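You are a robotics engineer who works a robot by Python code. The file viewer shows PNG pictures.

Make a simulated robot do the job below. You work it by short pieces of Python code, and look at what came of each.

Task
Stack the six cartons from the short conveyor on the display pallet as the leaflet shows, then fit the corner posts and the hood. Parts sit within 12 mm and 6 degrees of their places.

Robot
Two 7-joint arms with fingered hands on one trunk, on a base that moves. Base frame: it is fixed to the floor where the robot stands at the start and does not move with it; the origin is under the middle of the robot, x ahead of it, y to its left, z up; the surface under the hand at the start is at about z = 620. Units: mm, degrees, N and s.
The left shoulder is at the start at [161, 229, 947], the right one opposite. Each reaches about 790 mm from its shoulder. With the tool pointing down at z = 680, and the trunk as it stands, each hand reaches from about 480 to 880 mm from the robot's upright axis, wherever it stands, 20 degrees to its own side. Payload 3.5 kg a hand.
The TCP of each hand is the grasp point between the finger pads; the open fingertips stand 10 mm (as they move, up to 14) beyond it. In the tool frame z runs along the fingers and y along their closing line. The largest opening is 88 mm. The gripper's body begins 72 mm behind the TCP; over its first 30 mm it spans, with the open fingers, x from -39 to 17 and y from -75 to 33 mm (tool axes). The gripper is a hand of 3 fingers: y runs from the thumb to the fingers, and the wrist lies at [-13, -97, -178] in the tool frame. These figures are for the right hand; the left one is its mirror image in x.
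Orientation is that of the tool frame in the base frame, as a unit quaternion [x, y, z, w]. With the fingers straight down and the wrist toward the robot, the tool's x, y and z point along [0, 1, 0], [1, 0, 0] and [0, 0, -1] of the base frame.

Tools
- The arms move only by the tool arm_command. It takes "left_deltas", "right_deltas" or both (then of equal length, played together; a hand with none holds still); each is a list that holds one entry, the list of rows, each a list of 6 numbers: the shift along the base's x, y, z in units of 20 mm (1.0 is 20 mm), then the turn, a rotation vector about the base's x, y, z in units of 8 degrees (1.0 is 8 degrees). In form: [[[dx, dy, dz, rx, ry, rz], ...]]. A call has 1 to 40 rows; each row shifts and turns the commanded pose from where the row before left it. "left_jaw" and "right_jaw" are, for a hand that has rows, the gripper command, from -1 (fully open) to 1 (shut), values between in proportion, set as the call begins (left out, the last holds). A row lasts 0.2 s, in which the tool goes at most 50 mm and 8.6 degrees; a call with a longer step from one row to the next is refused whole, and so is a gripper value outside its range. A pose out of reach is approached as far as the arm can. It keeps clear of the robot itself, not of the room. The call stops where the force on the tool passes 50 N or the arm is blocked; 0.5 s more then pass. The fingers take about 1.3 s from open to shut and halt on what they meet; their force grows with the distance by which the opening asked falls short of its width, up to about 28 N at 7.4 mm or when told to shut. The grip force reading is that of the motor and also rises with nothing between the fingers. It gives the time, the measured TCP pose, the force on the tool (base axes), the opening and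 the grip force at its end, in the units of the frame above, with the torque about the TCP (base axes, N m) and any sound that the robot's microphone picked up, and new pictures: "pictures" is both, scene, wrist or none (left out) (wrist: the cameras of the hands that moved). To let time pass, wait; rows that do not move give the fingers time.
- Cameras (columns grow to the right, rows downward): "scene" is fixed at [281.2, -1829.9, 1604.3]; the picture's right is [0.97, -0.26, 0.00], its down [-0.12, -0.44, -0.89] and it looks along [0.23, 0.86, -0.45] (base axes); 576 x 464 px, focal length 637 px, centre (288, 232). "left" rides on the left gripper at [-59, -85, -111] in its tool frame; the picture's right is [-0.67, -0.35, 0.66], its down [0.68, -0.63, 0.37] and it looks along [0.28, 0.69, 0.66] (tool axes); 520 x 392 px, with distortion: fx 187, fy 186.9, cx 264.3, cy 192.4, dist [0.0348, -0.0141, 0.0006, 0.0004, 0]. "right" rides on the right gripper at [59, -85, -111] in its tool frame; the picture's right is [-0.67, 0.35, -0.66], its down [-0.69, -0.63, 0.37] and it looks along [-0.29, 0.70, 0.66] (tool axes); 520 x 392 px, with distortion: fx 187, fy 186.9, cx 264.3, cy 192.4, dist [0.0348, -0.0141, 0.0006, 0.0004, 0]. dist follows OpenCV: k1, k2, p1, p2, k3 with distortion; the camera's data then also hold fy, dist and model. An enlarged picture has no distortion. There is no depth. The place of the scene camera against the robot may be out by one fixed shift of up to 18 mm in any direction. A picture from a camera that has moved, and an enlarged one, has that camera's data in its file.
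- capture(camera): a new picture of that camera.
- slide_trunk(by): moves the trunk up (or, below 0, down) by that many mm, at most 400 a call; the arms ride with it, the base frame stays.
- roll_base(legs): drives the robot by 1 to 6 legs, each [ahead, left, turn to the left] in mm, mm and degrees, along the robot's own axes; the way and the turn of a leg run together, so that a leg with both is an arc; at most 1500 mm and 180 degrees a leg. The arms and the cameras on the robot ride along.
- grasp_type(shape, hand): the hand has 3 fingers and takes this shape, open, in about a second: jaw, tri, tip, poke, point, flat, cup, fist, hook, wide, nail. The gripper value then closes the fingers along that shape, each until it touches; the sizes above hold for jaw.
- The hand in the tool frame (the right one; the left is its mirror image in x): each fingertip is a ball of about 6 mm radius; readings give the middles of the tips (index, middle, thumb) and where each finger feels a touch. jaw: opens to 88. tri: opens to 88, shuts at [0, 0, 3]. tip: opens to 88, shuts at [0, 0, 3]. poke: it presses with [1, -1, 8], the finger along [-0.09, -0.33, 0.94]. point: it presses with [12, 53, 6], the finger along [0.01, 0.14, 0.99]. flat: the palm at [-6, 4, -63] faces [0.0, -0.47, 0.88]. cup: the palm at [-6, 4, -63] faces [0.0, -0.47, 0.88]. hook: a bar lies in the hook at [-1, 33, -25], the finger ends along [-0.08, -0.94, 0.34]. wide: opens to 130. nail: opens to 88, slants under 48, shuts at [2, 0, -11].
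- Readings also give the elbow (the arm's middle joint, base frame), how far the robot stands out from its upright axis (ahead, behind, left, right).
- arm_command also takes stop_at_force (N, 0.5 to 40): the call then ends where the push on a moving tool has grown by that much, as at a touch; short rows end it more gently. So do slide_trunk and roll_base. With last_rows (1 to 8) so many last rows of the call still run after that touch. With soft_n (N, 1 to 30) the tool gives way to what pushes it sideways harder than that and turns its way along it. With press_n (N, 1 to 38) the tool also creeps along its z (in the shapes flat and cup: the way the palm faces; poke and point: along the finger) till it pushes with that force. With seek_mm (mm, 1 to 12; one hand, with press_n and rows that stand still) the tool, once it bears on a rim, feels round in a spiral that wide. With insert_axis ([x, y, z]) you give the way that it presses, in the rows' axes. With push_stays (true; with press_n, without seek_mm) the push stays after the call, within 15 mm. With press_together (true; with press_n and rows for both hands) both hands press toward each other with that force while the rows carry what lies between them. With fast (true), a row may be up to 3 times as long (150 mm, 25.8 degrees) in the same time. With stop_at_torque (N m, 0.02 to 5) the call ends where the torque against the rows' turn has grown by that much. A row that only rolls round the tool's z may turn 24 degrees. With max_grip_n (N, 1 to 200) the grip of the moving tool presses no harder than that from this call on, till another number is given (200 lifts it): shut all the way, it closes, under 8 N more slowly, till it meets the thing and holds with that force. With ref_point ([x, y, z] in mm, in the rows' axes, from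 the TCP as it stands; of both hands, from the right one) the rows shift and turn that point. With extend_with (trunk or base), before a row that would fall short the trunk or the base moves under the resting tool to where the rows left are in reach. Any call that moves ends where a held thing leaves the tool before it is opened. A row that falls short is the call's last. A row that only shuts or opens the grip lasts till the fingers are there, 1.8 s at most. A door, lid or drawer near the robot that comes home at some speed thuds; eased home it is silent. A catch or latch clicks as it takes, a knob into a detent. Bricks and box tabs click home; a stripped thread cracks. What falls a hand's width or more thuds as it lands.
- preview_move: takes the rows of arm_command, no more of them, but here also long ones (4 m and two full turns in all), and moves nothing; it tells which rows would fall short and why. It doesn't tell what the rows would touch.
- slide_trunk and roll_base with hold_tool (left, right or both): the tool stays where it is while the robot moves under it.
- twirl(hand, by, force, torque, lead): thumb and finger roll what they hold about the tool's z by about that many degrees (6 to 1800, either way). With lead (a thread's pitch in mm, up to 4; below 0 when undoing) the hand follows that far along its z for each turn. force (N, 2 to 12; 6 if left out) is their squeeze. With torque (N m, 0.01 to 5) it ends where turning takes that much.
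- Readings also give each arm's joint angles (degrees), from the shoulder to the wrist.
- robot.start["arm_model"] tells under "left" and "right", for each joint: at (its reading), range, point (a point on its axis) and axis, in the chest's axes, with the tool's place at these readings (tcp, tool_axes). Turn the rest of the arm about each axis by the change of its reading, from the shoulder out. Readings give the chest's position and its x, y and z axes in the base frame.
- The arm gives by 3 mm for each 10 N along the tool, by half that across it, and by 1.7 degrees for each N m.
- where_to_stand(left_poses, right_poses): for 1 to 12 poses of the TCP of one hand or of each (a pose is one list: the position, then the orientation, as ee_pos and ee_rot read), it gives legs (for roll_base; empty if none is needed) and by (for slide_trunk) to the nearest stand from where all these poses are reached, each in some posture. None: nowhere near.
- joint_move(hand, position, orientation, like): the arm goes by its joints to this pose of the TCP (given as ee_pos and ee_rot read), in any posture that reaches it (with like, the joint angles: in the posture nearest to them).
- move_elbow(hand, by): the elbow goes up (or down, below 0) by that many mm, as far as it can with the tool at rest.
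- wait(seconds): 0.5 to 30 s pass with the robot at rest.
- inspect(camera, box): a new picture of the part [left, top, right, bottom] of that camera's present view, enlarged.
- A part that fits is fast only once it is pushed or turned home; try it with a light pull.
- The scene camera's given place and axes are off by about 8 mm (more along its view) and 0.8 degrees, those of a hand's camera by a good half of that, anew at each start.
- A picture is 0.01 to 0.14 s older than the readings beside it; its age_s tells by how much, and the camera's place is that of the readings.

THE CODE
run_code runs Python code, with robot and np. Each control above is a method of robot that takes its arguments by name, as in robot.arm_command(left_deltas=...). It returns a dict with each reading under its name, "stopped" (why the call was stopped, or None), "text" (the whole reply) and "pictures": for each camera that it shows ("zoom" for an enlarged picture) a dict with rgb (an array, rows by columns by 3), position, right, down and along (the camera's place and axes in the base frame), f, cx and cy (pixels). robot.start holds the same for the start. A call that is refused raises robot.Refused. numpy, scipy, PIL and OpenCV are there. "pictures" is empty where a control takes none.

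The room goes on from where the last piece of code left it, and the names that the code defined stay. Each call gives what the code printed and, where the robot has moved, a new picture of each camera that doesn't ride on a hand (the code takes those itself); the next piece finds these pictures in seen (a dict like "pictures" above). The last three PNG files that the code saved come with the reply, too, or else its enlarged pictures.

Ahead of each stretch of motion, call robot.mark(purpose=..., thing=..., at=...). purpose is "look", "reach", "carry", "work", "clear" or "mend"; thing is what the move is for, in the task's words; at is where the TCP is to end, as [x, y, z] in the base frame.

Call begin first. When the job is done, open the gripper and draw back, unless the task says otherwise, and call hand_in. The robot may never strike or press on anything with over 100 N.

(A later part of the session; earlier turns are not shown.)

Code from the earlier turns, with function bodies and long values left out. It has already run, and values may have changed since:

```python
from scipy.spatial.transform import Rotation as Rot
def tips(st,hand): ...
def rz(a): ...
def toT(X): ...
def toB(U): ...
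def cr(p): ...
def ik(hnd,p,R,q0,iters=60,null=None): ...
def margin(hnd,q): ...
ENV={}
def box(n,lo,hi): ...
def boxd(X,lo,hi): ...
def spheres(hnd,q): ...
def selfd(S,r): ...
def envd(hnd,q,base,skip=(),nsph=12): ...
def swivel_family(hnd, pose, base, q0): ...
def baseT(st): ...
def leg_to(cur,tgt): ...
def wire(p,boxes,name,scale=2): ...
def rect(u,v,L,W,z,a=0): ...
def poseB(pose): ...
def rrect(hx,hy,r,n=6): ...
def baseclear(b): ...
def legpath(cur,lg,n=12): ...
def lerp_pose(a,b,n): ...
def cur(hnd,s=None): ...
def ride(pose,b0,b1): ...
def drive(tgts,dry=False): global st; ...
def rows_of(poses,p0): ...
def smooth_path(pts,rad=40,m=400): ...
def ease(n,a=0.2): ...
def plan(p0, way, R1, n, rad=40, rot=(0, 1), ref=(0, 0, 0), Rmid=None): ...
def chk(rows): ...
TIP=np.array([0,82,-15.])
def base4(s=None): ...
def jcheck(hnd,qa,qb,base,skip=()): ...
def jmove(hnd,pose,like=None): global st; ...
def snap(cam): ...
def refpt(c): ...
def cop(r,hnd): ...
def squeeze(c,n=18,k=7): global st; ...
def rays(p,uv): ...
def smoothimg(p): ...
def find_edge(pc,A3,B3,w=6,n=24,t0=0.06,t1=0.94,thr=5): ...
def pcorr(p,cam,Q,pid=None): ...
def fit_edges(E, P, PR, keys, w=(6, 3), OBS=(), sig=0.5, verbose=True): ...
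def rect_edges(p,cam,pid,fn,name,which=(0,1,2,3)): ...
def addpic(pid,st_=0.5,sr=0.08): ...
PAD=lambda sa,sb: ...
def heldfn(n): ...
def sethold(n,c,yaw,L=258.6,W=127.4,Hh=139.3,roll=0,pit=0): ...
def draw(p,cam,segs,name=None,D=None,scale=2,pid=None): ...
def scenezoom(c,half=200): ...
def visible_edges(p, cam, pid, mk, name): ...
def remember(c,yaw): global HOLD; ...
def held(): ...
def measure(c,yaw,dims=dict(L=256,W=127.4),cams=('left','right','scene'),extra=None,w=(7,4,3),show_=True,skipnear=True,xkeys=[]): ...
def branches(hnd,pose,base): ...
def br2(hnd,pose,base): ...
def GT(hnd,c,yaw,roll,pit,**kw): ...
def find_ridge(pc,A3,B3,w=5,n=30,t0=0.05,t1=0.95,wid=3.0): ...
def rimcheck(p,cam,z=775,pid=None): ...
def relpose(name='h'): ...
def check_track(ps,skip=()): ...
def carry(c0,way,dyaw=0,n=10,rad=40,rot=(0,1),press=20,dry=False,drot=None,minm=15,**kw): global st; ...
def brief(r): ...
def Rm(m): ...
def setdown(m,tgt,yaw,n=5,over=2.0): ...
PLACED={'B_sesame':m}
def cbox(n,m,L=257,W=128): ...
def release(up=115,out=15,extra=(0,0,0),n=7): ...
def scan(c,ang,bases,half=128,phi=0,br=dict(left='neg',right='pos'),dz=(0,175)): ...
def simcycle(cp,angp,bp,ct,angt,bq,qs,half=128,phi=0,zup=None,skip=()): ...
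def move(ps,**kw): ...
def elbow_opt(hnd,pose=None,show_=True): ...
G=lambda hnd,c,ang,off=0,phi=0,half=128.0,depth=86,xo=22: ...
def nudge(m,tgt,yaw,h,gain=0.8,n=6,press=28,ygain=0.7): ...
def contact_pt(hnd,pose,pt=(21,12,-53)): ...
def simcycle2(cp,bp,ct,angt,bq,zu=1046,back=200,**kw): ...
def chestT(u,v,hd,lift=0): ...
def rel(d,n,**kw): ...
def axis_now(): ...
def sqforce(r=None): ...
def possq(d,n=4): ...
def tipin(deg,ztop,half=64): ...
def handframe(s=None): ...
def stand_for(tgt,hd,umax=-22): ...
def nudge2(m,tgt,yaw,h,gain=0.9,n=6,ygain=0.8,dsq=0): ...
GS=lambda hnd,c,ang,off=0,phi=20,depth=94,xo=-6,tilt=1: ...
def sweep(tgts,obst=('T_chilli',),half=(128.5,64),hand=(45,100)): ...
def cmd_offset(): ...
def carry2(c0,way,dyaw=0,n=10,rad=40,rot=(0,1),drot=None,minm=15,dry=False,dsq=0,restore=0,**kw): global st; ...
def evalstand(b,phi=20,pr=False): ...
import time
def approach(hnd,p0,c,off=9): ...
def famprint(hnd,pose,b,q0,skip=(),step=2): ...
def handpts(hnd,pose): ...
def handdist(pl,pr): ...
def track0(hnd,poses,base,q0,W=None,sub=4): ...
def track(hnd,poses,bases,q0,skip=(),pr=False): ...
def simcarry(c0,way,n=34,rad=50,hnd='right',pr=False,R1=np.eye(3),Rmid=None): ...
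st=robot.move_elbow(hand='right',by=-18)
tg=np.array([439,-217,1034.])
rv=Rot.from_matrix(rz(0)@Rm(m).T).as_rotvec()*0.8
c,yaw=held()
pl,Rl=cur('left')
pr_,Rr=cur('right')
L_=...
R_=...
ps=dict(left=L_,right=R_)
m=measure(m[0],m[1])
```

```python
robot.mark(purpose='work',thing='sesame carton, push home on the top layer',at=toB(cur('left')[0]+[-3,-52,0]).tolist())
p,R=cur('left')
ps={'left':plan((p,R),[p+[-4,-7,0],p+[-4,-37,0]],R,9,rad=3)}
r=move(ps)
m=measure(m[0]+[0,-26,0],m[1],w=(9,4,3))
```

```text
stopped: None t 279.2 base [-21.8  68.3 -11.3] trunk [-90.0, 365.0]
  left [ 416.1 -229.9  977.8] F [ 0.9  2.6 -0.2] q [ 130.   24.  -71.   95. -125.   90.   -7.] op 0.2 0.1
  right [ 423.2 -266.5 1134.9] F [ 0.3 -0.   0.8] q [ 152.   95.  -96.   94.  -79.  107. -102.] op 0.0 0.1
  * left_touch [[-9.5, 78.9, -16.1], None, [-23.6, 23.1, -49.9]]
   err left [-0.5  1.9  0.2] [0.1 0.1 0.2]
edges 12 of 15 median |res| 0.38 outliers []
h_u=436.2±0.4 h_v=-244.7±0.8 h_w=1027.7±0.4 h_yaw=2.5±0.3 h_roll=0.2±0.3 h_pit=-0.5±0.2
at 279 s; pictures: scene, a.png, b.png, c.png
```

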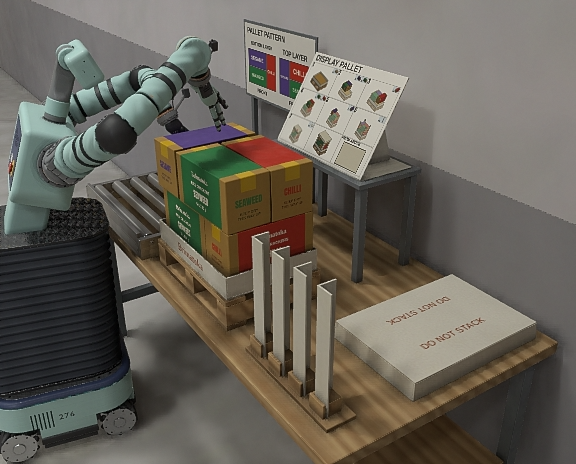

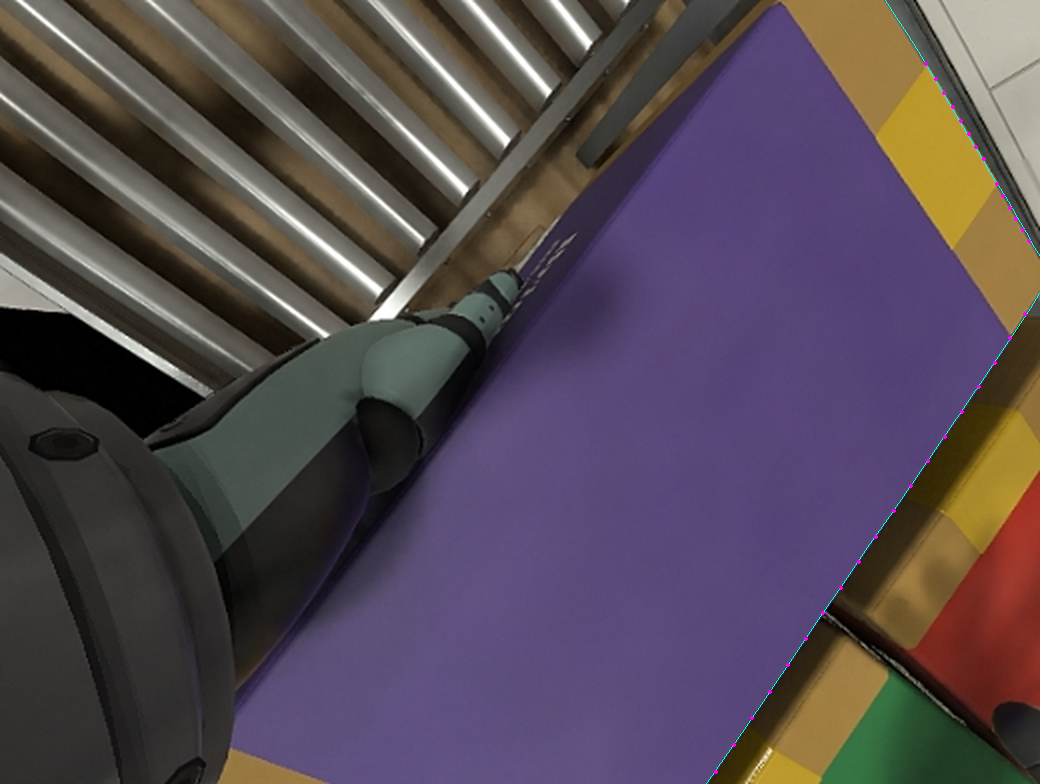

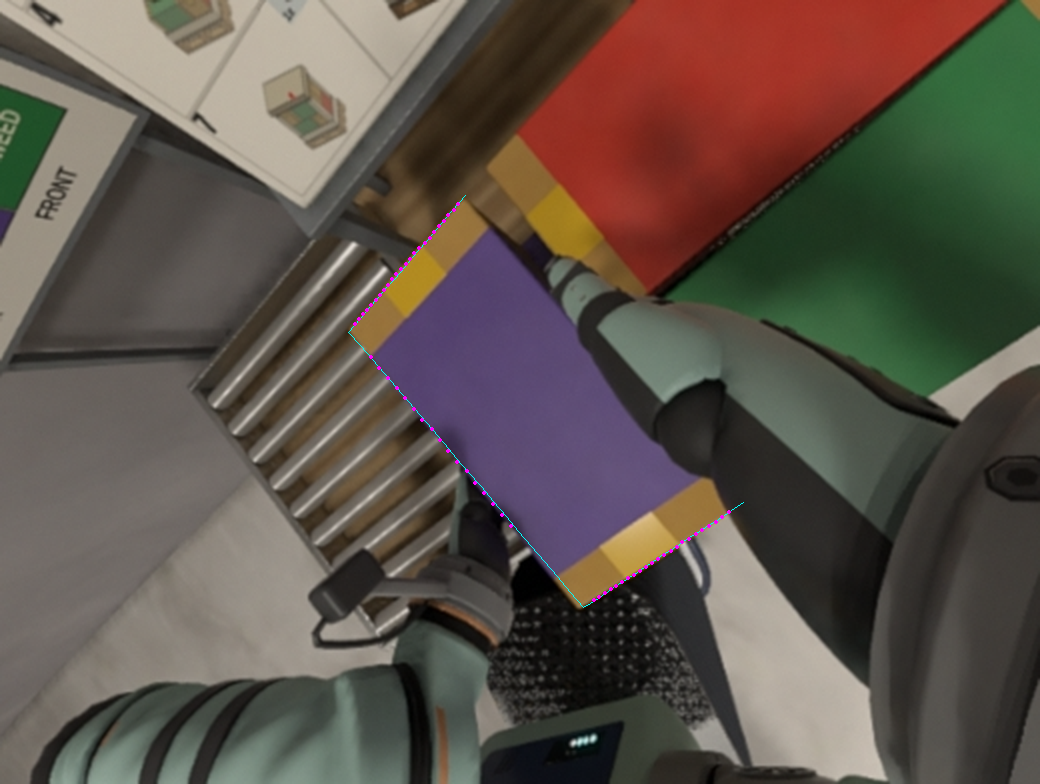

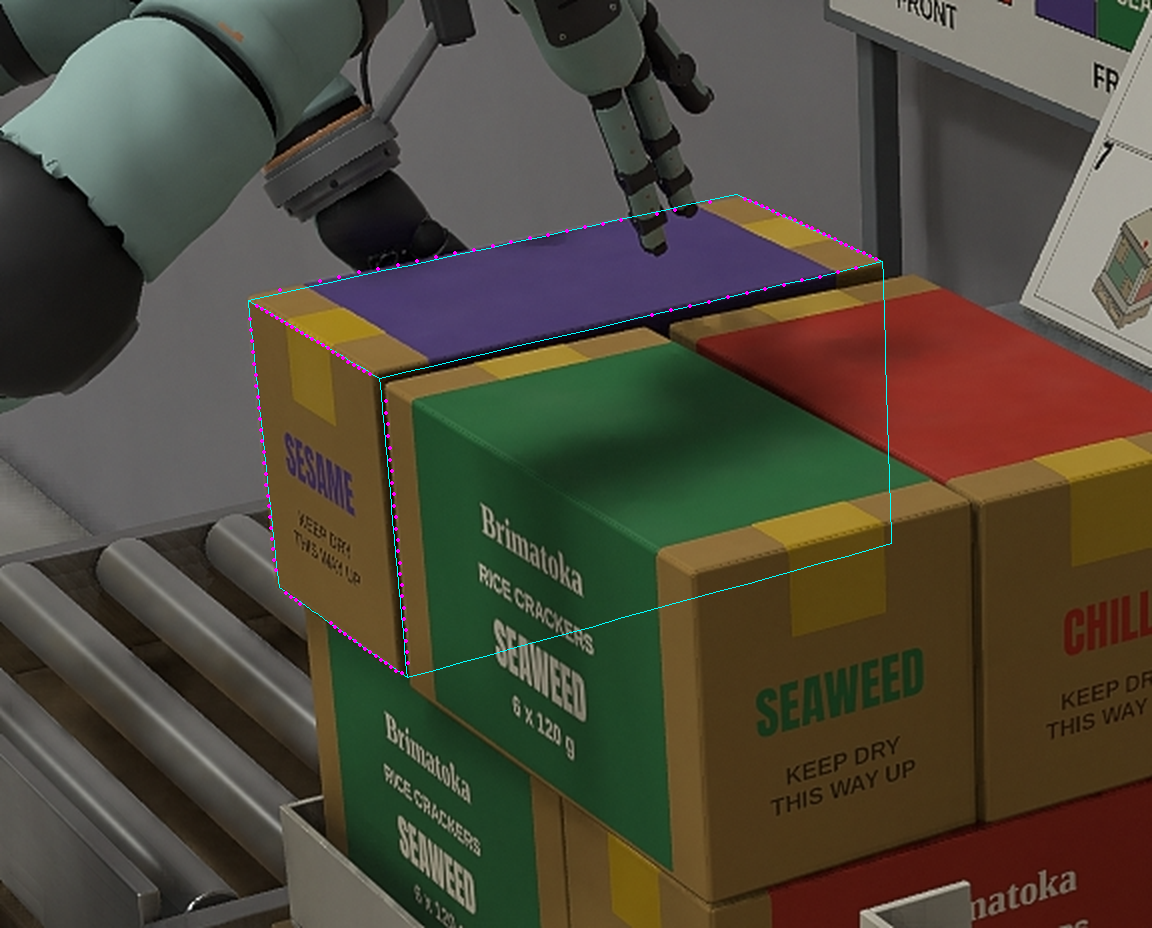

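```python
p,R=cur('left')
ps={'left':[(p+d,R) for d in np.array([[2,5,0],[14,7,0],[30,7,0],[38,5,0],[39,1,0],[40,-3,0],[40.5,-7,0],[41,-10,0],[41,-12.5,0]],float)]}
r=move(ps)
m=measure([437.5,-256,1027.3],0.5,w=(9,4,3))
```

```text
stopped: None t 281.5 base [-21.8  68.3 -11.3] trunk [-90.0, 365.0]
  left [ 457.4 -241.7  977.2] F [0.7 4.3 0.3] q [ 128.   23.  -72.   86. -123.   87.  -14.] op 80.4 0.1
  right [ 425.2 -264.4 1134.9] F [ 0.2 -0.8 -1.1] q [ 152.   95.  -96.   94.  -79.  107. -102.] op 0.0 0.0
  * left_touch [None, None, [-17.8, -1.9, -59.3]]
   err left [ 0.3  0.7 -0.6] [-0.3  0.  -0. ]
edges 12 of 15 median |res| 0.69 outliers []
h_u=438.2±0.4 h_v=-253.1±1.0 h_w=1027.4±0.4 h_yaw=-3.0±0.2 h_roll=0.4±0.3 h_pit=-0.3±0.1
at 281 s; pictures: scene, a.png, b.png, c.png
```

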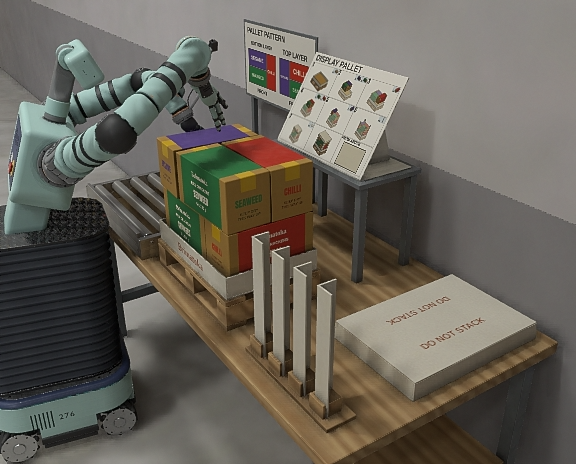

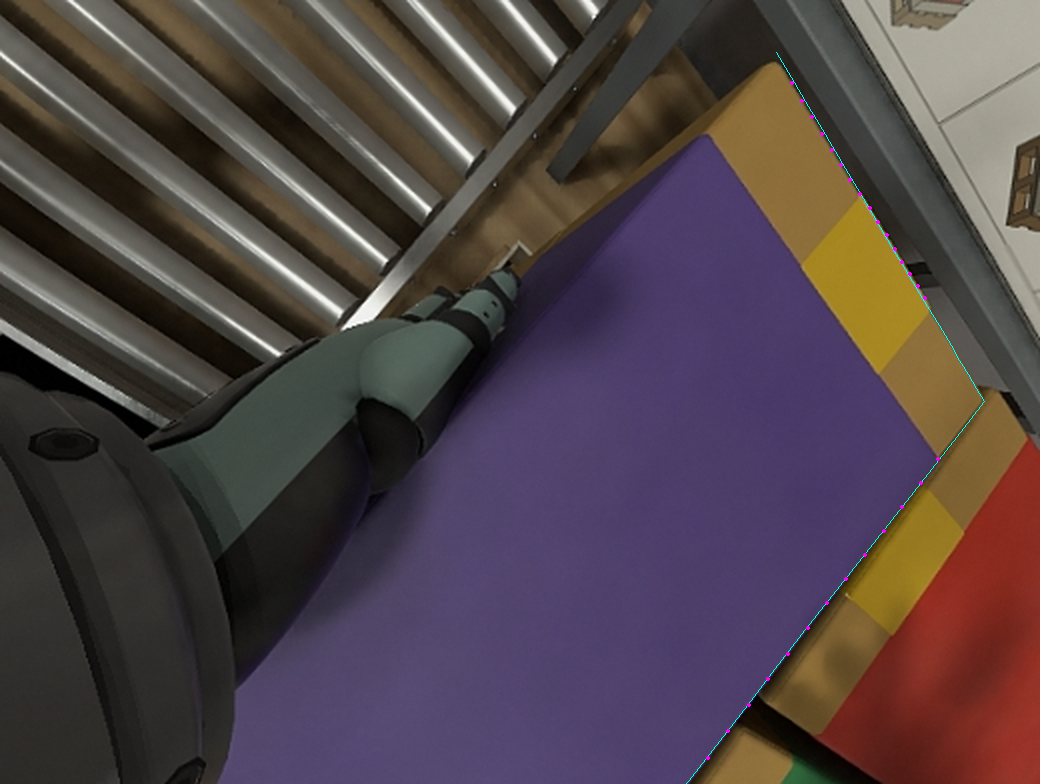

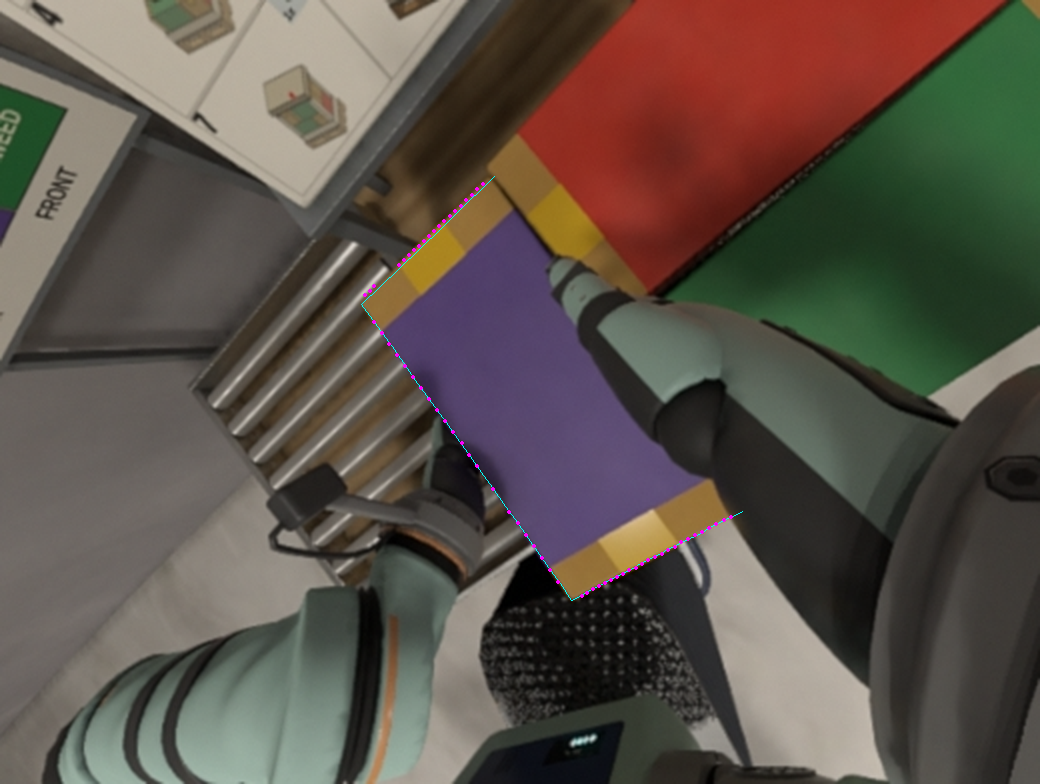

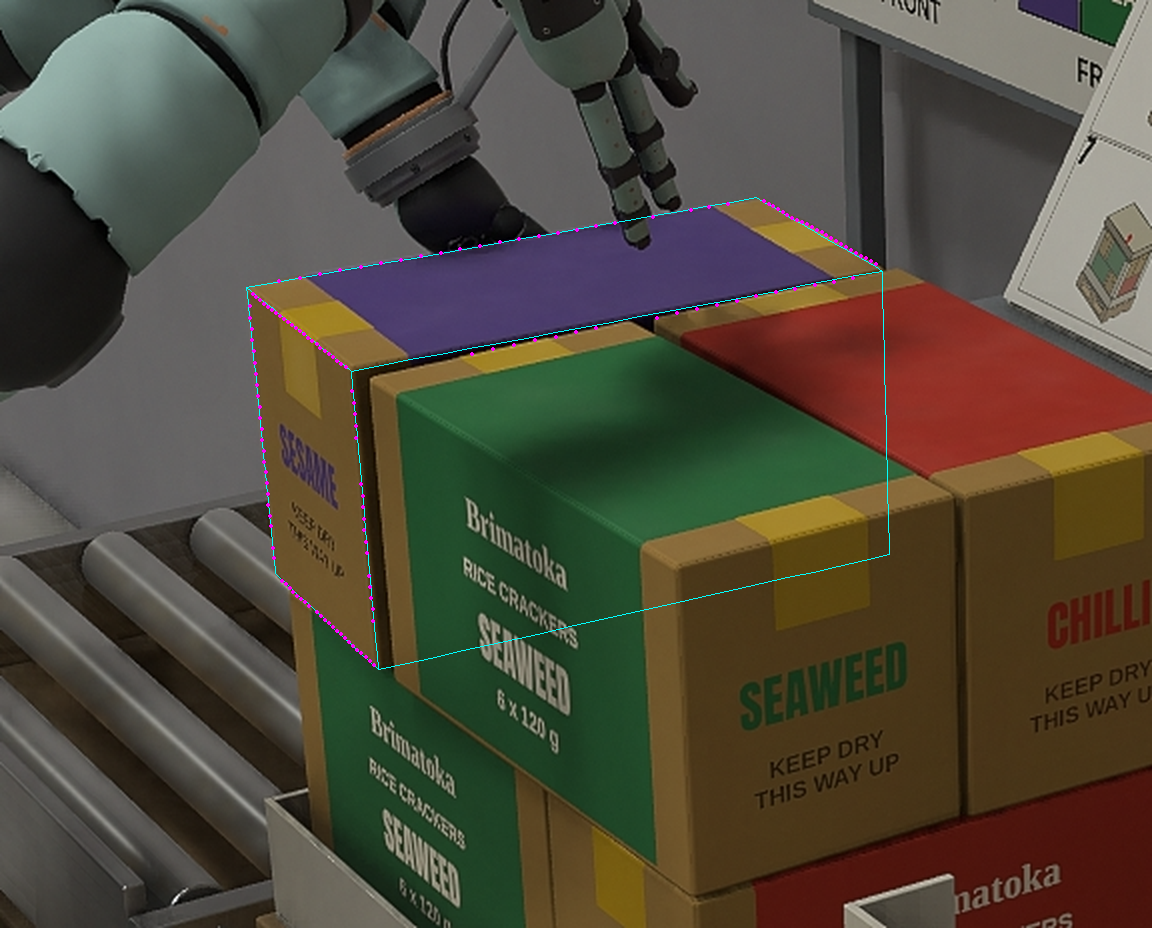

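```python
p,R=cur('left')
robot.mark(purpose='work',thing='sesame carton, square it on the top layer',at=toB(p+[-78,-5,0]).tolist())
ps={'left':[(p+d,R) for d in np.array([[-2,7,0],[-22,12,0],[-50,13,0],[-72,11,0],[-78,6,0],[-78,2,0],[-78,-1.5,0],[-78,-4.5,0]],float)]}
r=move(ps)
m=measure([438,-257.5,1027.3],-0.5,w=(9,4,3))
```

```text
stopped: None t 283.6 base [-21.8  68.4 -11.3] trunk [-90.0, 365.0]
  left [ 378.8 -246.   978.1] F [-1.5  4.8 -0.6] q [ 132.   20.  -71.   95. -125.   91.   -2.] op 0.0 0.1
  right [ 425.4 -264.8 1134.5] F [-0.9  0.5 -0.6] q [ 152.   95.  -96.   94.  -79.  106. -102.] op 0.0 0.0
  * left_touch [[-10.3, 79.8, -16.8], None, [-21.8, 2.6, -56.0]]
   err left [-0.6  0.3  0.9] [ 0.1 -0.1  0.2]
edges 12 of 15 median |res| 0.49 outliers []
h_u=438.6±0.5 h_v=-261.4±0.9 h_w=1028.4±0.3 h_yaw=-0.6±0.2 h_roll=0.3±0.2 h_pit=-0.2±0.2
at 284 s; pictures: scene, a.png, b.png, c.png
```

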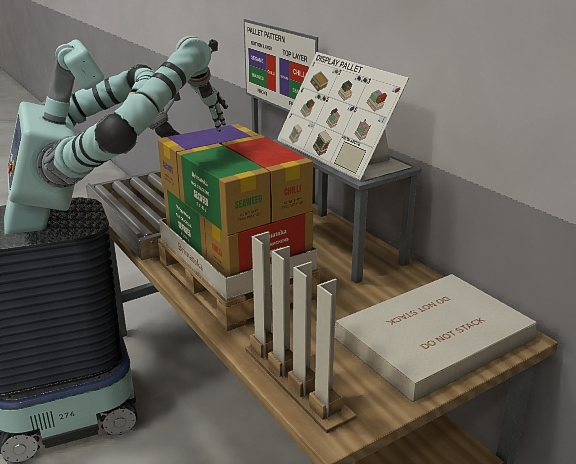

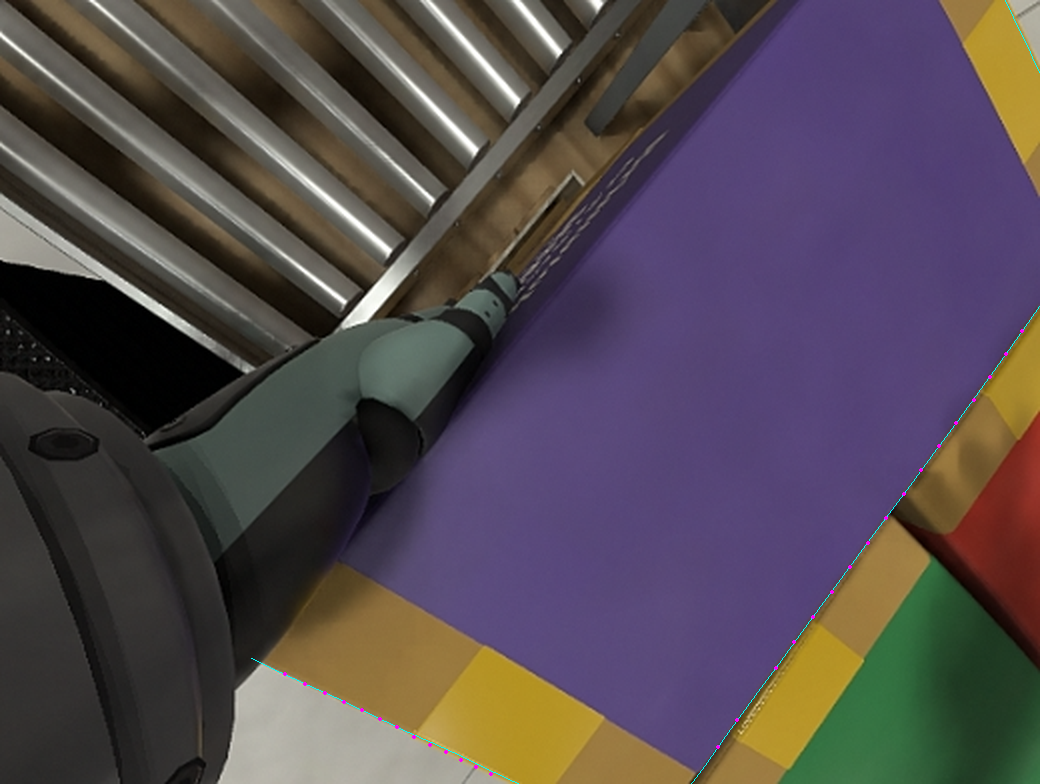

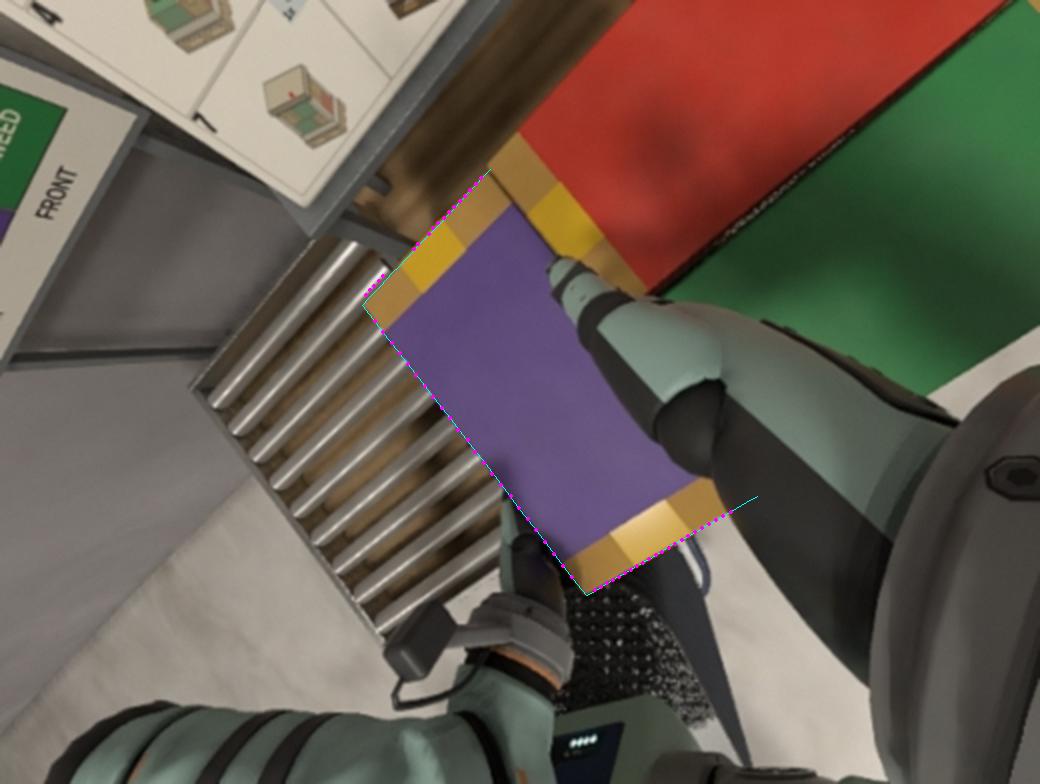

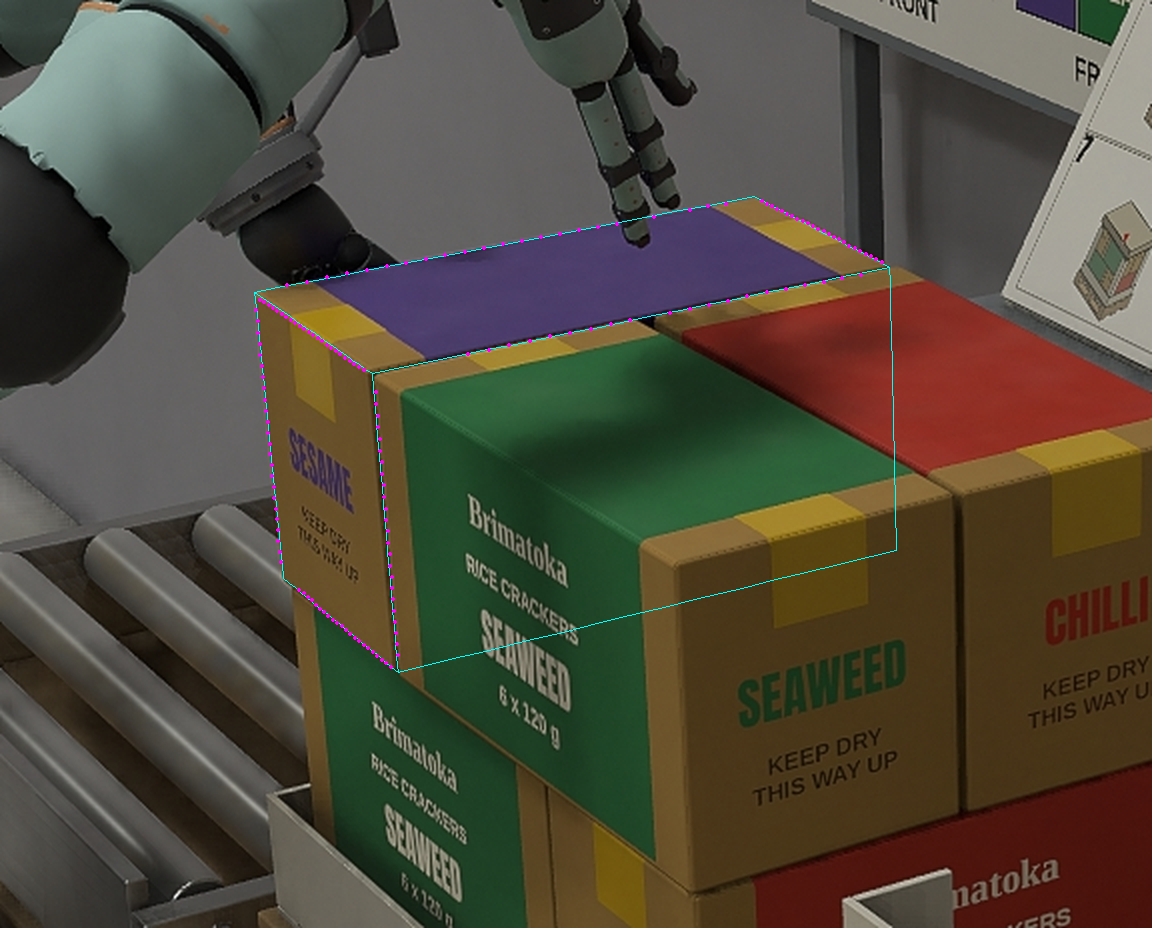

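```python
PLACED['T_sesame']=m; cbox('T_sesame',(np.array([438.6,-260.5,1027.3]),-0.6))
def Rpsi(psi,tau=0):
    a=np.radians(psi); R=np.array([[-np.sin(a),np.cos(a),0],[np.cos(a),np.sin(a),0],[0,0,-1.]]).T
    return R@Rot.from_euler('y',tau,degrees=True).as_matrix()
def PG(c,th,leg,tau=0,s=26,dep=7):
    # c: outer top corner of the post, th: its yaw
    if leg=='A': return np.array(c,float)+rz(th)@np.array([1.5,-s,-dep]),Rpsi(th,tau)
    return np.array(c,float)+rz(th)@np.array([s,-1.5,-dep]),Rpsi(th-90,tau)
PV=[-707.6,-791.7,-876,-960.5]; POST=[np.array([311,v,940.]) for v in PV]
CORN=dict(FL=((302,-185),0),FR=((302,-588.5),90),BL=((575,-185),-90),BR=((575,-588.5),180))
def bestq(hnd,pose,b,skip=(),seeds=([70,40,-70,80,-90,70,-60],[70,40,-80,70,-90,70,60],[90,40,-70,100,-90,90,-130]),branch=1):
    best=None
    for s_ in seeds:
        fam=swivel_family(hnd,pose,b,s_)
        for q in fam[::2]:
            if q[5]*branch<0 or q[2]>20: continue
            S,rr=spheres(hnd,q); e=envd(hnd,q,b,skip,10); sc=min(margin(hnd,q),selfd(S,rr)/2,e[0])
            if best is None or sc>best[0]: best=(round(sc),q.round(0),e)
        if best is not None and best[0]>20: break
    return best
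t0=time.time()
for b in [(-150,-560,0,160),(-150,-560,0,280)]:
    print(b)
    for hnd in ('left','right'):
        for i in ((0,1) if hnd=='left' else (0,2,3)):
            for leg in 'AB':
                print(' ',hnd,'pick',i,leg,bestq(hnd,PG(POST[i],0,leg),b))
        for k,(xy,th) in CORN.items():
            for leg in 'AB':
                print(' ',hnd,k,leg,bestq(hnd,PG((*xy,1075),th,leg),b))
print(time.time()-t0)
```

```text
(-150, -560, 0, 160)
  left pick 0 A (27, array([ 120.,    7.,  -92.,   82., -137.,   92., -102.]), (102, 'post0', 8))
  left pick 0 B (31, array([ 124.,   20., -113.,   75.,  -33.,   35.,  124.]), (31, 'T_seaweed', 9))
  left pick 1 A (12, array([ 122.,  -11.,  -91.,   53., -132.,   90., -112.]), (102, 'post1', 8))
  left pick 1 B (28, array([110.,   5., -85.,  53., -76.,  56., 136.]), (53, 'T_seaweed', 5))
  left FL A (15, array([ 153.,  111., -128.,  126., -117.,   76., -157.]), (148, 'T_sesame', 8))
  left FL B (54, array([ 93.,  93., -71.,  83., -75., 108.,  70.]), (149, 'T_sesame', 8))
  left FR A (22, array([ 141.,   13., -111.,   63., -106.,  138.,  -81.]), (147, 'T_seaweed', 8))
  left FR B (29, array([ 129.,   46.,  -87.,  115., -128.,   97., -111.]), (147, 'T_seaweed', 8))
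  left BL A None
  left BL B None
  left BR A None
  left BR B None
  right pick 0 A (10, array([ 133.,   67., -130.,  134., -145.,   60.,  -87.]), (102, 'post0', 8))
  right pick 0 B (21, array([ 131.,   36., -124.,   99., -102.,  101.,  -51.]), (21, 'T_seaweed', 9))
  right pick 2 A (17, array([  23.,   87.,   -9.,  127., -141.,   79., -153.]), (102, 'post2', 8))
  right pick 2 B (30, array([ 115.,   69., -111.,  110., -134.,  117.,  -69.]), (87, 'post1', 8))
  right pick 3 A (25, array([   5.,  118.,  -13.,  117., -107.,   34., -147.]), (102, 'post3', 8))
  right pick 3 B (27, array([ 114.,   80., -115.,  108., -137.,  111.,  -78.]), (87, 'post2', 8))
  right FL A None
  right FL B None
  right FR A (46, array([124.,  58., -96.,  98., -56.,  60., 125.]), (147, 'T_seaweed', 8))
  right FR B (28, array([ 122.,   46.,  -79.,  116., -135.,  106., -116.]), (147, 'T_seaweed', 8))
  right BL A None
  right BL B None
  right BR A None
  right BR B None
(-150, -560, 0, 280)
  left pick 0 A (18, array([  95.,   -4.,  -98.,   64., -146.,   81., -101.]), (102, 'post0', 8))
  left pick 0 B (31, array([ 89.,   8., -96.,  51., -64.,  46., 119.]), (31, 'T_seaweed', 9))
  left pick 1 A None
  left pick 1 B None
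  left FL A (23, array([  41.,   91.,  -38.,  121., -134.,   70., -149.]), (148, 'T_sesame', 8))
  left FL B (67, array([ 66.,  79., -63.,  75., -78.,  97.,  67.]), (149, 'T_sesame', 8))
  left FR A (27, array([ 113.,    4., -105.,   53., -119.,  131.,  -75.]), (147, 'T_seaweed', 8))
  left FR B (34, array([ 122.,   32., -112.,  110., -129.,   68.,  -86.]), (147, 'T_seaweed', 8))
  left BL A None
  left BL B None
  left BR A None
  left BR B None
  right pick 0 A None
  right pick 0 B (21, array([ 102.,   25., -121.,   80., -112.,   98.,  -50.]), (21, 'T_seaweed', 9))
  right pick 2 A (12, array([  52.,   83.,  -73.,  114., -152.,   50., -125.]), (102, 'post2', 8))
  right pick 2 B (29, array([  94.,   51., -118.,   91., -129.,   96.,  -58.]), (87, 'post1', 8))
  right pick 3 A (29, array([  44.,   90.,  -68.,  105., -135.,   36., -139.]), (102, 'post3', 8))
  right pick 3 B (30, array([  90.,   62., -117.,   90., -133.,   91.,  -65.]), (87, 'post2', 8))
  right FL A None
  right FL B None
  right FR A (51, array([ 99.,  48., -96.,  90., -61.,  50., 120.]), (147, 'T_seaweed', 8))
  right FR B (33, array([ 122.,   34., -112.,  111., -129.,   68.,  -86.]), (147, 'T_seaweed', 8))
  right BL A None
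  right BL B None
  right BR A None
  right BR B None
9.728880167007446
at 284 s; pictures: none, as the robot has not moved
```

```python
NEG=([70,40,-70,80,90,-70,120],[70,40,-80,70,90,-70,-120],[90,40,-70,100,60,-90,30])
def both(hnd,pose,b):
    a=bestq(hnd,pose,b); n=bestq(hnd,pose,b,seeds=NEG,branch=-1)
    f=lambda x:None if x is None else (x[0],x[1].astype(int).tolist(),x[2][:2])
    return f(a),f(n)
for b in [(-15,-390,0,130)]:
    print(b,baseclear(b))
    for hnd,k,leg in (('left','BL','A'),('right','BR','B')):
        for z in (1045,1110):
            xy,th=CORN[k]; print(hnd,k,z,*both(hnd,PG((*xy,z),th,leg),b))
for b in [(-150,-620,0,130),(-190,-620,0,130),(-150,-620,-15,130)]:
    print(b)
    for hnd,i,leg in (('left',0,'B'),('left',0,'A'),('left',1,'A'),('left',1,'B'),('right',2,'B'),('right',3,'B'),('right',3,'A')):
        print(' ',hnd,i,leg,*both(hnd,PG(POST[i],0,leg),b))
    for hnd,k,leg in (('left','FL','A'),('left','FL','B'),('right','FR','A'),('right','FR','B')):
        xy,th=CORN[k]; print(' ',hnd,k,leg,*both(hnd,PG((*xy,1100),th,leg),b))
```

```text
(-15, -390, 0, 130) (476, 85)
left BL 1045 (67, [102, 69, -70, 77, -78, 95, 94], (122, 'T_sesame')) (17, [80, 51, -21, 76, 147, -130, 1], (102, 'T_sesame'))
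left BL 1110 (56, [108, 66, -66, 70, -83, 108, 91], (145, 'T_sesame')) (9, [91, 54, -28, 69, 155, -133, 4], (110, 'T_sesame'))
right BR 1045 (67, [102, 68, -70, 77, -78, 95, 94], (119, 'T_chilli')) (18, [80, 51, -23, 76, 146, -128, 0], (64, 'post1'))
right BR 1110 (57, [108, 66, -66, 70, -83, 107, 92], (143, 'T_seaweed')) (10, [90, 51, -23, 69, 154, -138, 8], (100, 'T_seaweed'))
(-150, -620, 0, 130)
  left 0 B (31, [130, 33, -113, 89, -36, 35, 125], (31, 'T_seaweed')) (31, [113, 37, -90, 89, 132, -50, -11], (31, 'T_seaweed'))
  left 0 A (33, [130, 20, -97, 99, -130, 87, -95], (102, 'post0')) (34, [123, 21, -90, 99, 100, -97, 138], (100, 'T_seaweed'))
  left 1 A (25, [123, 5, -87, 77, -139, 99, -108], (102, 'post1')) (28, [121, 5, -85, 77, 101, -101, 133], (102, 'post1'))
  left 1 B (36, [124, 20, -102, 74, -51, 43, 136], (71, 'T_seaweed')) (39, [108, 20, -77, 74, 123, -61, -2], (39, 'T_seaweed'))
  right 2 B (33, [123, 63, -110, 111, -129, 122, -67], (87, 'post1')) (19, [113, 65, -97, 111, 140, -136, -153], (87, 'post1'))
  right 3 B (30, [124, 76, -115, 112, -134, 118, -75], (87, 'post2')) (12, [92, 77, -75, 113, 139, -152, -155], (87, 'post2'))
  right 3 A (18, [9, 124, -8, 126, -112, 39, -134], (102, 'post3')) (18, [8, 126, -8, 126, 88, -37, 66], (102, 'post3'))
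  left FL A None (29, [98, 117, -63, 115, 124, -83, 51], (172, 'T_sesame'))
  left FL B (41, [126, 94, -106, 68, -76, 123, 51], (173, 'T_sesame')) None
  right FR A (41, [96, 32, -34, 89, -121, 112, 131], (113, 'post2')) (33, [92, 24, -23, 89, 131, -127, 33], (83, 'post2'))
  right FR B (35, [135, 38, -80, 103, -126, 106, -119], (171, 'T_seaweed')) (37, [127, 35, -70, 103, 122, -120, 135], (171, 'T_seaweed'))
(-190, -620, 0, 130)
  left 0 B (31, [127, 30, -114, 78, -31, 42, 115], (31, 'T_seaweed')) (31, [103, 32, -75, 78, 128, -65, -10], (31, 'T_seaweed'))
  left 0 A (34, [127, 20, -98, 91, -129, 84, -101], (102, 'post0')) (42, [113, 20, -82, 91, 95, -103, 130], (91, 'T_seaweed'))
  left 1 A (25, [121, 4, -86, 69, -139, 95, -114], (102, 'post1')) (27, [123, 4, -89, 69, 101, -92, 123], (102, 'post1'))
  left 1 B (40, [116, 17, -91, 60, -65, 56, 130], (56, 'T_seaweed')) (36, [107, 16, -75, 60, 128, -66, -11], (38, 'T_seaweed'))
  right 2 B (36, [122, 59, -111, 101, -128, 120, -72], (87, 'post1')) (16, [108, 61, -91, 101, 139, -141, -156], (87, 'post1'))
  right 3 B (31, [122, 70, -116, 102, -131, 115, -78], (87, 'post2')) (8, [95, 72, -77, 102, 133, -147, -164], (87, 'post2'))
  right 3 A (23, [69, 104, -58, 121, -122, 59, -148], (102, 'post3')) (25, [34, 48, 16, 119, 94, -132, 67], (102, 'post3'))
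  left FL A None (39, [47, 101, -6, 105, 121, -95, 56], (172, 'T_sesame'))
  left FL B (37, [124, 84, -109, 54, -75, 127, 43], (173, 'T_sesame')) None
  right FR A (48, [101, 33, -40, 78, -116, 108, 124], (149, 'post2')) (35, [95, 24, -25, 77, 129, -124, 23], (116, 'post1'))
  right FR B (37, [133, 37, -81, 96, -127, 104, -124], (171, 'T_seaweed')) (43, [127, 35, -74, 95, 117, -113, 125], (171, 'T_seaweed'))
(-150, -620, -15, 130)
  left 0 B (25, [133, 54, -122, 108, -45, 26, 140], (31, 'T_seaweed')) (31, [124, 58, -110, 108, 132, -33, -11], (31, 'T_seaweed'))
  left 0 A (29, [128, 38, -101, 115, -134, 94, -87], (102, 'post0')) (25, [145, 31, -119, 114, 103, -71, 145], (102, 'post0'))
  left 1 A (33, [132, 22, -104, 96, -124, 88, -89], (102, 'post1')) (30, [134, 22, -106, 96, 109, -85, 142], (102, 'post1'))
  left 1 B (26, [133, 39, -121, 95, -37, 26, 140], (82, 'T_seaweed')) (46, [110, 45, -88, 95, 118, -49, 8], (58, 'T_seaweed'))
  right 2 B (37, [123, 40, -105, 93, -127, 120, -74], (87, 'post1')) (16, [109, 41, -86, 93, 140, -146, -156], (87, 'post1'))
  right 3 B (36, [123, 51, -110, 96, -128, 113, -78], (87, 'post2')) (10, [140, 40, -137, 95, 131, -87, 162], (87, 'post2'))
  right 3 A (26, [100, 85, -87, 118, -125, 60, -145], (102, 'post3')) (28, [49, 43, -5, 116, 91, -126, 67], (102, 'post3'))
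  left FL A None (6, [132, 141, -87, 120, 127, -105, 54], (172, 'T_sesame'))
  left FL B (28, [117, 119, -91, 75, -92, 136, 47], (173, 'T_sesame')) None
  right FR A (42, [116, 22, -58, 68, -92, 92, 123], (171, 'T_seaweed')) (34, [105, 11, -34, 68, 129, -114, 12], (154, 'post2'))
  right FR B (29, [132, 19, -70, 87, -134, 108, -130], (171, 'T_seaweed')) (32, [122, 13, -57, 87, 113, -126, 125], (171, 'T_seaweed'))
at 284 s; pictures: none, as the robot has not moved
```

```python
def cornpose(k,leg,z): xy,th=CORN[k]; return PG((*xy,z),th,leg)
jobsL=[PG(POST[0],0,'A'),PG(POST[1],0,'B'),cornpose('BL','A',1110),cornpose('FL','B',1050)]
res=[]; t0=time.time()
for u in (-25,-70):
  for v in (-420,-490,-560):
    for hd in (-15,-28,-40):
      for L in (110,200):
        b=(u,v,hd,L); sc=[]
        if min(baseclear(b))<25: continue
        for pz in jobsL:
            x=bestq('left',pz,b); sc.append(x[0] if x else -99)
            if sc[-1]<10: break
        res.append((min(sc),b,sc))
res.sort(key=lambda x:-x[0])
for x in res[:10]: print(x,baseclear(x[1]))
print(time.time()-t0)
```

```text
(17, (-70, -420, -15, 110), [21, 19, 49, 17]) (431, 123)
(15, (-70, -420, -15, 200), [15, 20, 64, 17]) (431, 123)
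(9, (-25, -420, -15, 200), [13, 9]) (414, 78)
(9, (-70, -560, -40, 110), [9]) (342, 112)
(8, (-25, -560, -15, 200), [30, 23, 51, 8]) (285, 78)
(8, (-25, -560, -40, 110), [8]) (308, 67)
(8, (-70, -490, -28, 110), [35, 8]) (369, 115)
(6, (-70, -490, -15, 200), [28, 6]) (368, 123)
(5, (-70, -420, -28, 200), [31, 5]) (427, 115)
(3, (-25, -490, -15, 110), [24, 3]) (348, 78)
19.992504835128784
at 284 s; pictures: none, as the robot has not moved
```

```python
jobsR=[PG(POST[2],0,'B'),PG(POST[3],0,'B'),cornpose('BR','B',1110),cornpose('FR','B',1050),cornpose('FR','B',1110)]
res=[]; t0=time.time()
for u in (-25,-70):
  for v in (-400,-480,-560,-640):
    for hd in (-12,0,15):
      for L in (110,200):
        b=(u,v,hd,L); sc=[]
        if min(baseclear(b))<25: continue
        for pz in jobsR:
            x=bestq('right',pz,b,skip=('post0','post1')); sc.append(x[0] if x else -99)
            if sc[-1]<10: break
        res.append((min(sc),b,sc))
res.sort(key=lambda x:-x[0])
for x in res[:10]: print(x,baseclear(x[1]))
print(time.time()-t0)
```

```text
(16, (-25, -560, -12, 200), [21, 22, 28, 16, 19]) (288, 81)
(14, (-70, -560, 0, 200), [20, 21, 35, 14, 17]) (328, 140)
(12, (-70, -560, 0, 110), [12, 14, 38, 16, 21]) (328, 140)
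(10, (-25, -640, 0, 200), [13, 10, 50, 22, 25]) (237, 95)
(9, (-70, -400, 15, 110), [9]) (528, 123)
(9, (-70, -640, 15, 200), [9]) (297, 123)
(8, (-25, -480, -12, 110), [14, 20, 41, 8]) (362, 81)
(7, (-25, -560, 0, 200), [10, 12, 60, 7]) (313, 95)
(7, (-70, -560, 15, 200), [7]) (373, 123)
(6, (-25, -560, -12, 110), [13, 14, 31, 6]) (288, 81)
21.74797534942627
at 284 s; pictures: none, as the robot has not moved
```

```python
X=(-170,-610,0); Y=(-15,-420,0); LP=130
def rebase(pose,ba,bb):
    Q=rz(bb[2]-ba[2]); return Q@(pose[0]-[ba[0],ba[1],0])+[bb[0],bb[1],0],Q@pose[1]
b0=base4()
gL=PG(POST[0],0,'A'); gR=PG(POST[3],0,'B')
hovL=rebase((gL[0]+[0,0,165],gL[1]),X,b0); hovR=rebase((gR[0]+[0,0,175],gR[1]),X,b0); print(hovL[0],hovR[0])
p,R=cur('left'); w1=p+[0,22,12]
psW={'left':[(p+[0,10,2],R),(w1,R)]+plan((w1,R),[w1+[0,25,110],hovL[0]],hovL[1],17,rad=50,rot=(0.15,1)),
     'right':plan(cur('right'),[(cur('right')[0]+hovR[0])/2+[0,0,15],hovR[0]],hovR[1],19)}
for hnd in psW:
    print(chk(rows_of(psW[hnd],cur(hnd))))
    q,info=track(hnd,psW[hnd],[b0]*19,st[hnd+'_joint angles']); print(hnd,q.round(0),info)
    print([int(min(boxd(np.array([pp+RR@TIP,pp+RR@[0,10,-60]]),*ENV[n]).min() for n in ('T_sesame','T_seaweed','T_chilli'))) for pp,RR in psW[hnd]])
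print([handdist(a_,b_) for a_,b_ in zip(psW['left'],psW['right'])])
for hnd,g in (('left',gL),('right',gR)): print(hnd,bestq(hnd,g,(*X,LP)))
```

```text
[ 427.  -147.7 1098. ] [ 406.1 -376.5 1108. ]
(np.float64(15.6), np.float64(8.6))
left [ 160.   27.  -90.   76. -109.  105. -132.] {'err': np.float64(0.2), 'margin': 10, 'self': 34, 'env': (37, 'T_sesame', 8)}
[9, 21, 22, 24, 26, 30, 33, 35, 36, 36, 43, 54, 65, 74, 81, 86, 89, 90, 91]
(np.float64(7.3), np.float64(4.2))
right [ 170.   74. -127.   90. -152.  162. -137.] {'err': np.float64(2.8), 'margin': 0, 'self': 147, 'env': (157, 'T_seaweed', 4)}
[46, 47, 50, 53, 57, 61, 65, 68, 72, 75, 78, 81, 84, 86, 89, 91, 93, 94, 95]
[126, 143, 147, 150, 152, 146, 129, 111, 94, 80, 68, 62, 59, 60, 63, 69, 77, 82, 86]
left (32, array([ 129.,   18.,  -97.,   93., -129.,   86.,  -98.]), (102, 'post0', 8))
right (30, array([ 123.,   74., -115.,  107., -134.,  116.,  -77.]), (87, 'post2', 8))
at 284 s; pictures: none, as the robot has not moved
```

```python
p,R=cur('left'); w1=p+[0,20,10]; eL=np.array([400,-140,1060.])
psW={'left':plan((p,R),[w1,eL],R,7,rad=12)}
qL,info=track('left',psW['left'],[b0]*7,st['left_joint angles']); print(qL.round(0),info)
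def after(hnd,pose,q,b1):
    pz=rebase((pose[0]+[0,0,b1[3]-b0[3]],pose[1]),b0,b1); c,Rc=chestT(*b1)
    q,e=ik(hnd,Rc.T@(pz[0]-c),Rc.T@pz[1],q); return pz,q
bX=(*X,LP); sims={}
for hnd,pose,q,g in (('left',psW['left'][-1],qL,gL),('right',cur('right'),st['right_joint angles'],gR)):
    pz,q=after(hnd,pose,q,bX); print(hnd,pz[0],q.round(0))
    path=plan(pz,[g[0]+[0,0,130],g[0]+[0,0,60]],g[1],20,rad=40,rot=(0,0.85)); sims[hnd]=path
    print(chk(rows_of(path,pz)))
    q,info=track(hnd,path+[g],[bX]*21,q); print('  ',q.round(0),info)
print([handdist(a_,b_) for a_,b_ in zip(sims['left'],sims['right'])])
drive([X],dry=True)
```

```text
[ 135.   40.  -64.  107. -116.   98.  -11.] {'err': np.float64(0.1), 'margin': 35, 'self': 61, 'env': (39, 'T_sesame', 8)}
left [ 284.5 -731.3 1140. ] [ 126.   38.  -67.  103. -115.   93.  -14.]
(np.float64(8.8), np.float64(7.3))
   [ 131.   18.  -99.   93. -126.   83.  -97.] {'err': np.float64(0.1), 'margin': 32, 'self': 60, 'env': (102, 'post0', 8)}
right [ 334.  -848.7 1214.5] [ 142.   89. -101.   88.  -74.  100. -106.]
(np.float64(15.0), np.float64(4.7))
   [ 129.   72. -124.  107. -127.  110.  -74.] {'err': np.float64(0.1), 'margin': 19, 'self': 147, 'env': (87, 'post2', 8)}
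[210, 211, 199, 185, 171, 157, 146, 133, 121, 110, 102, 95, 91, 87, 86, 86, 86, 85, 84, 84]
legs [[-80.56068919397077, -690.8869406458173, 11.349999999999998]] clear [242.  97.]
at 284 s; pictures: none, as the robot has not moved
```

```python
robot.mark(purpose='clear',thing='sesame carton on the top layer',at=toB(eL).tolist())
r=move(psW)
robot.mark(purpose='reach',thing='corner posts',at=toB(gL[0]).tolist())
st=robot.slide_trunk(by=80); brief(st)
for hnd in ('left','right'): print(hnd,toT(tips(st,hnd)).round(0).tolist(),toT(st[hnd+'_elbow']))
b1=baseT(st)
for b in legpath(b1,leg_to(b1,X),8):
    print(np.round(b),[envd(hn,np.array(st[hn+'_joint angles']),(*b,130)) for hn in ('left','right')])
m3=measure([438.6,-260.5,1027.3],-0.6,skipnear=False)
```

```text
stopped: None t 285.5 base [-21.8  68.3 -11.3] trunk [-90.0, 365.0]
  left [ 400.3 -142.5 1057.7] F [ 0.4 -0.3 -0.3] q [ 135.   40.  -64.  107. -115.   97.  -10.] op 0.0 0.3
  right [ 424.9 -266.  1135.2] F [-1.  -0.3 -0.6] q [ 152.   95.  -96.   94.  -79.  106. -102.] op 0.0 0.1
   err left [ 0.3 -2.5 -2.3] [ 0.1  0.  -0.4]
stopped: None t 287.1 base [-21.9  68.4 -11.3] trunk [-170.0, 285.0]
  left [ 402.1 -145.  1138.2] F [ 0.1 -0.3  1.4] q [ 127.   40.  -70.  103. -111.   88.  -13.] op 0.0 0.2
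  right [ 425.8 -265.4 1214.2] F [0.5 0.5 0.8] q [ 110.   87.  -59.   89.  -91.  112. -103.] op 0.0 0.0
left [[434.0, -89.0, 1083.0], [419.0, -88.0, 1067.0], [442.0, -89.0, 1128.0]] [ 378.6  254.3 1254.6]
right [[458.0, -323.0, 1159.0], [442.0, -321.0, 1144.0], [466.0, -323.0, 1204.0]] [ 119.6 -446.4 1212.1]
[-48. -15. -10.] [(123, 'T_sesame', 11), (187, 'T_seaweed', 11)]
[-71. -98.  -9.] [(112, 'T_sesame', 11), (187, 'T_seaweed', 11)]
[ -93. -182.   -7.] [(112, 'T_sesame', 11), (187, 'T_seaweed', 11)]
[-113. -267.   -6.] [(112, 'T_seaweed', 11), (191, 'T_seaweed', 11)]
[-130. -352.   -4.] [(112, 'T_seaweed', 11), (216, 'T_seaweed', 11)]
[-146. -438.   -3.] [(114, 'T_seaweed', 11), (259, 'T_seaweed', 11)]
[-159. -524.   -1.] [(116, 'T_seaweed', 11), (274, 'post1', 11)]
[-170. -610.   -0.] [(140, 'T_seaweed', 11), (274, 'post2', 11)]
edges 17 of 20 median |res| 0.56 outliers []
h_u=439.9±0.4 h_v=-259.3±0.7 h_w=1026.7±0.4 h_yaw=-0.2±0.2 h_roll=0.2±0.2 h_pit=-0.2±0.1
at 287 s; pictures: scene, a.png, b.png, c.png
```

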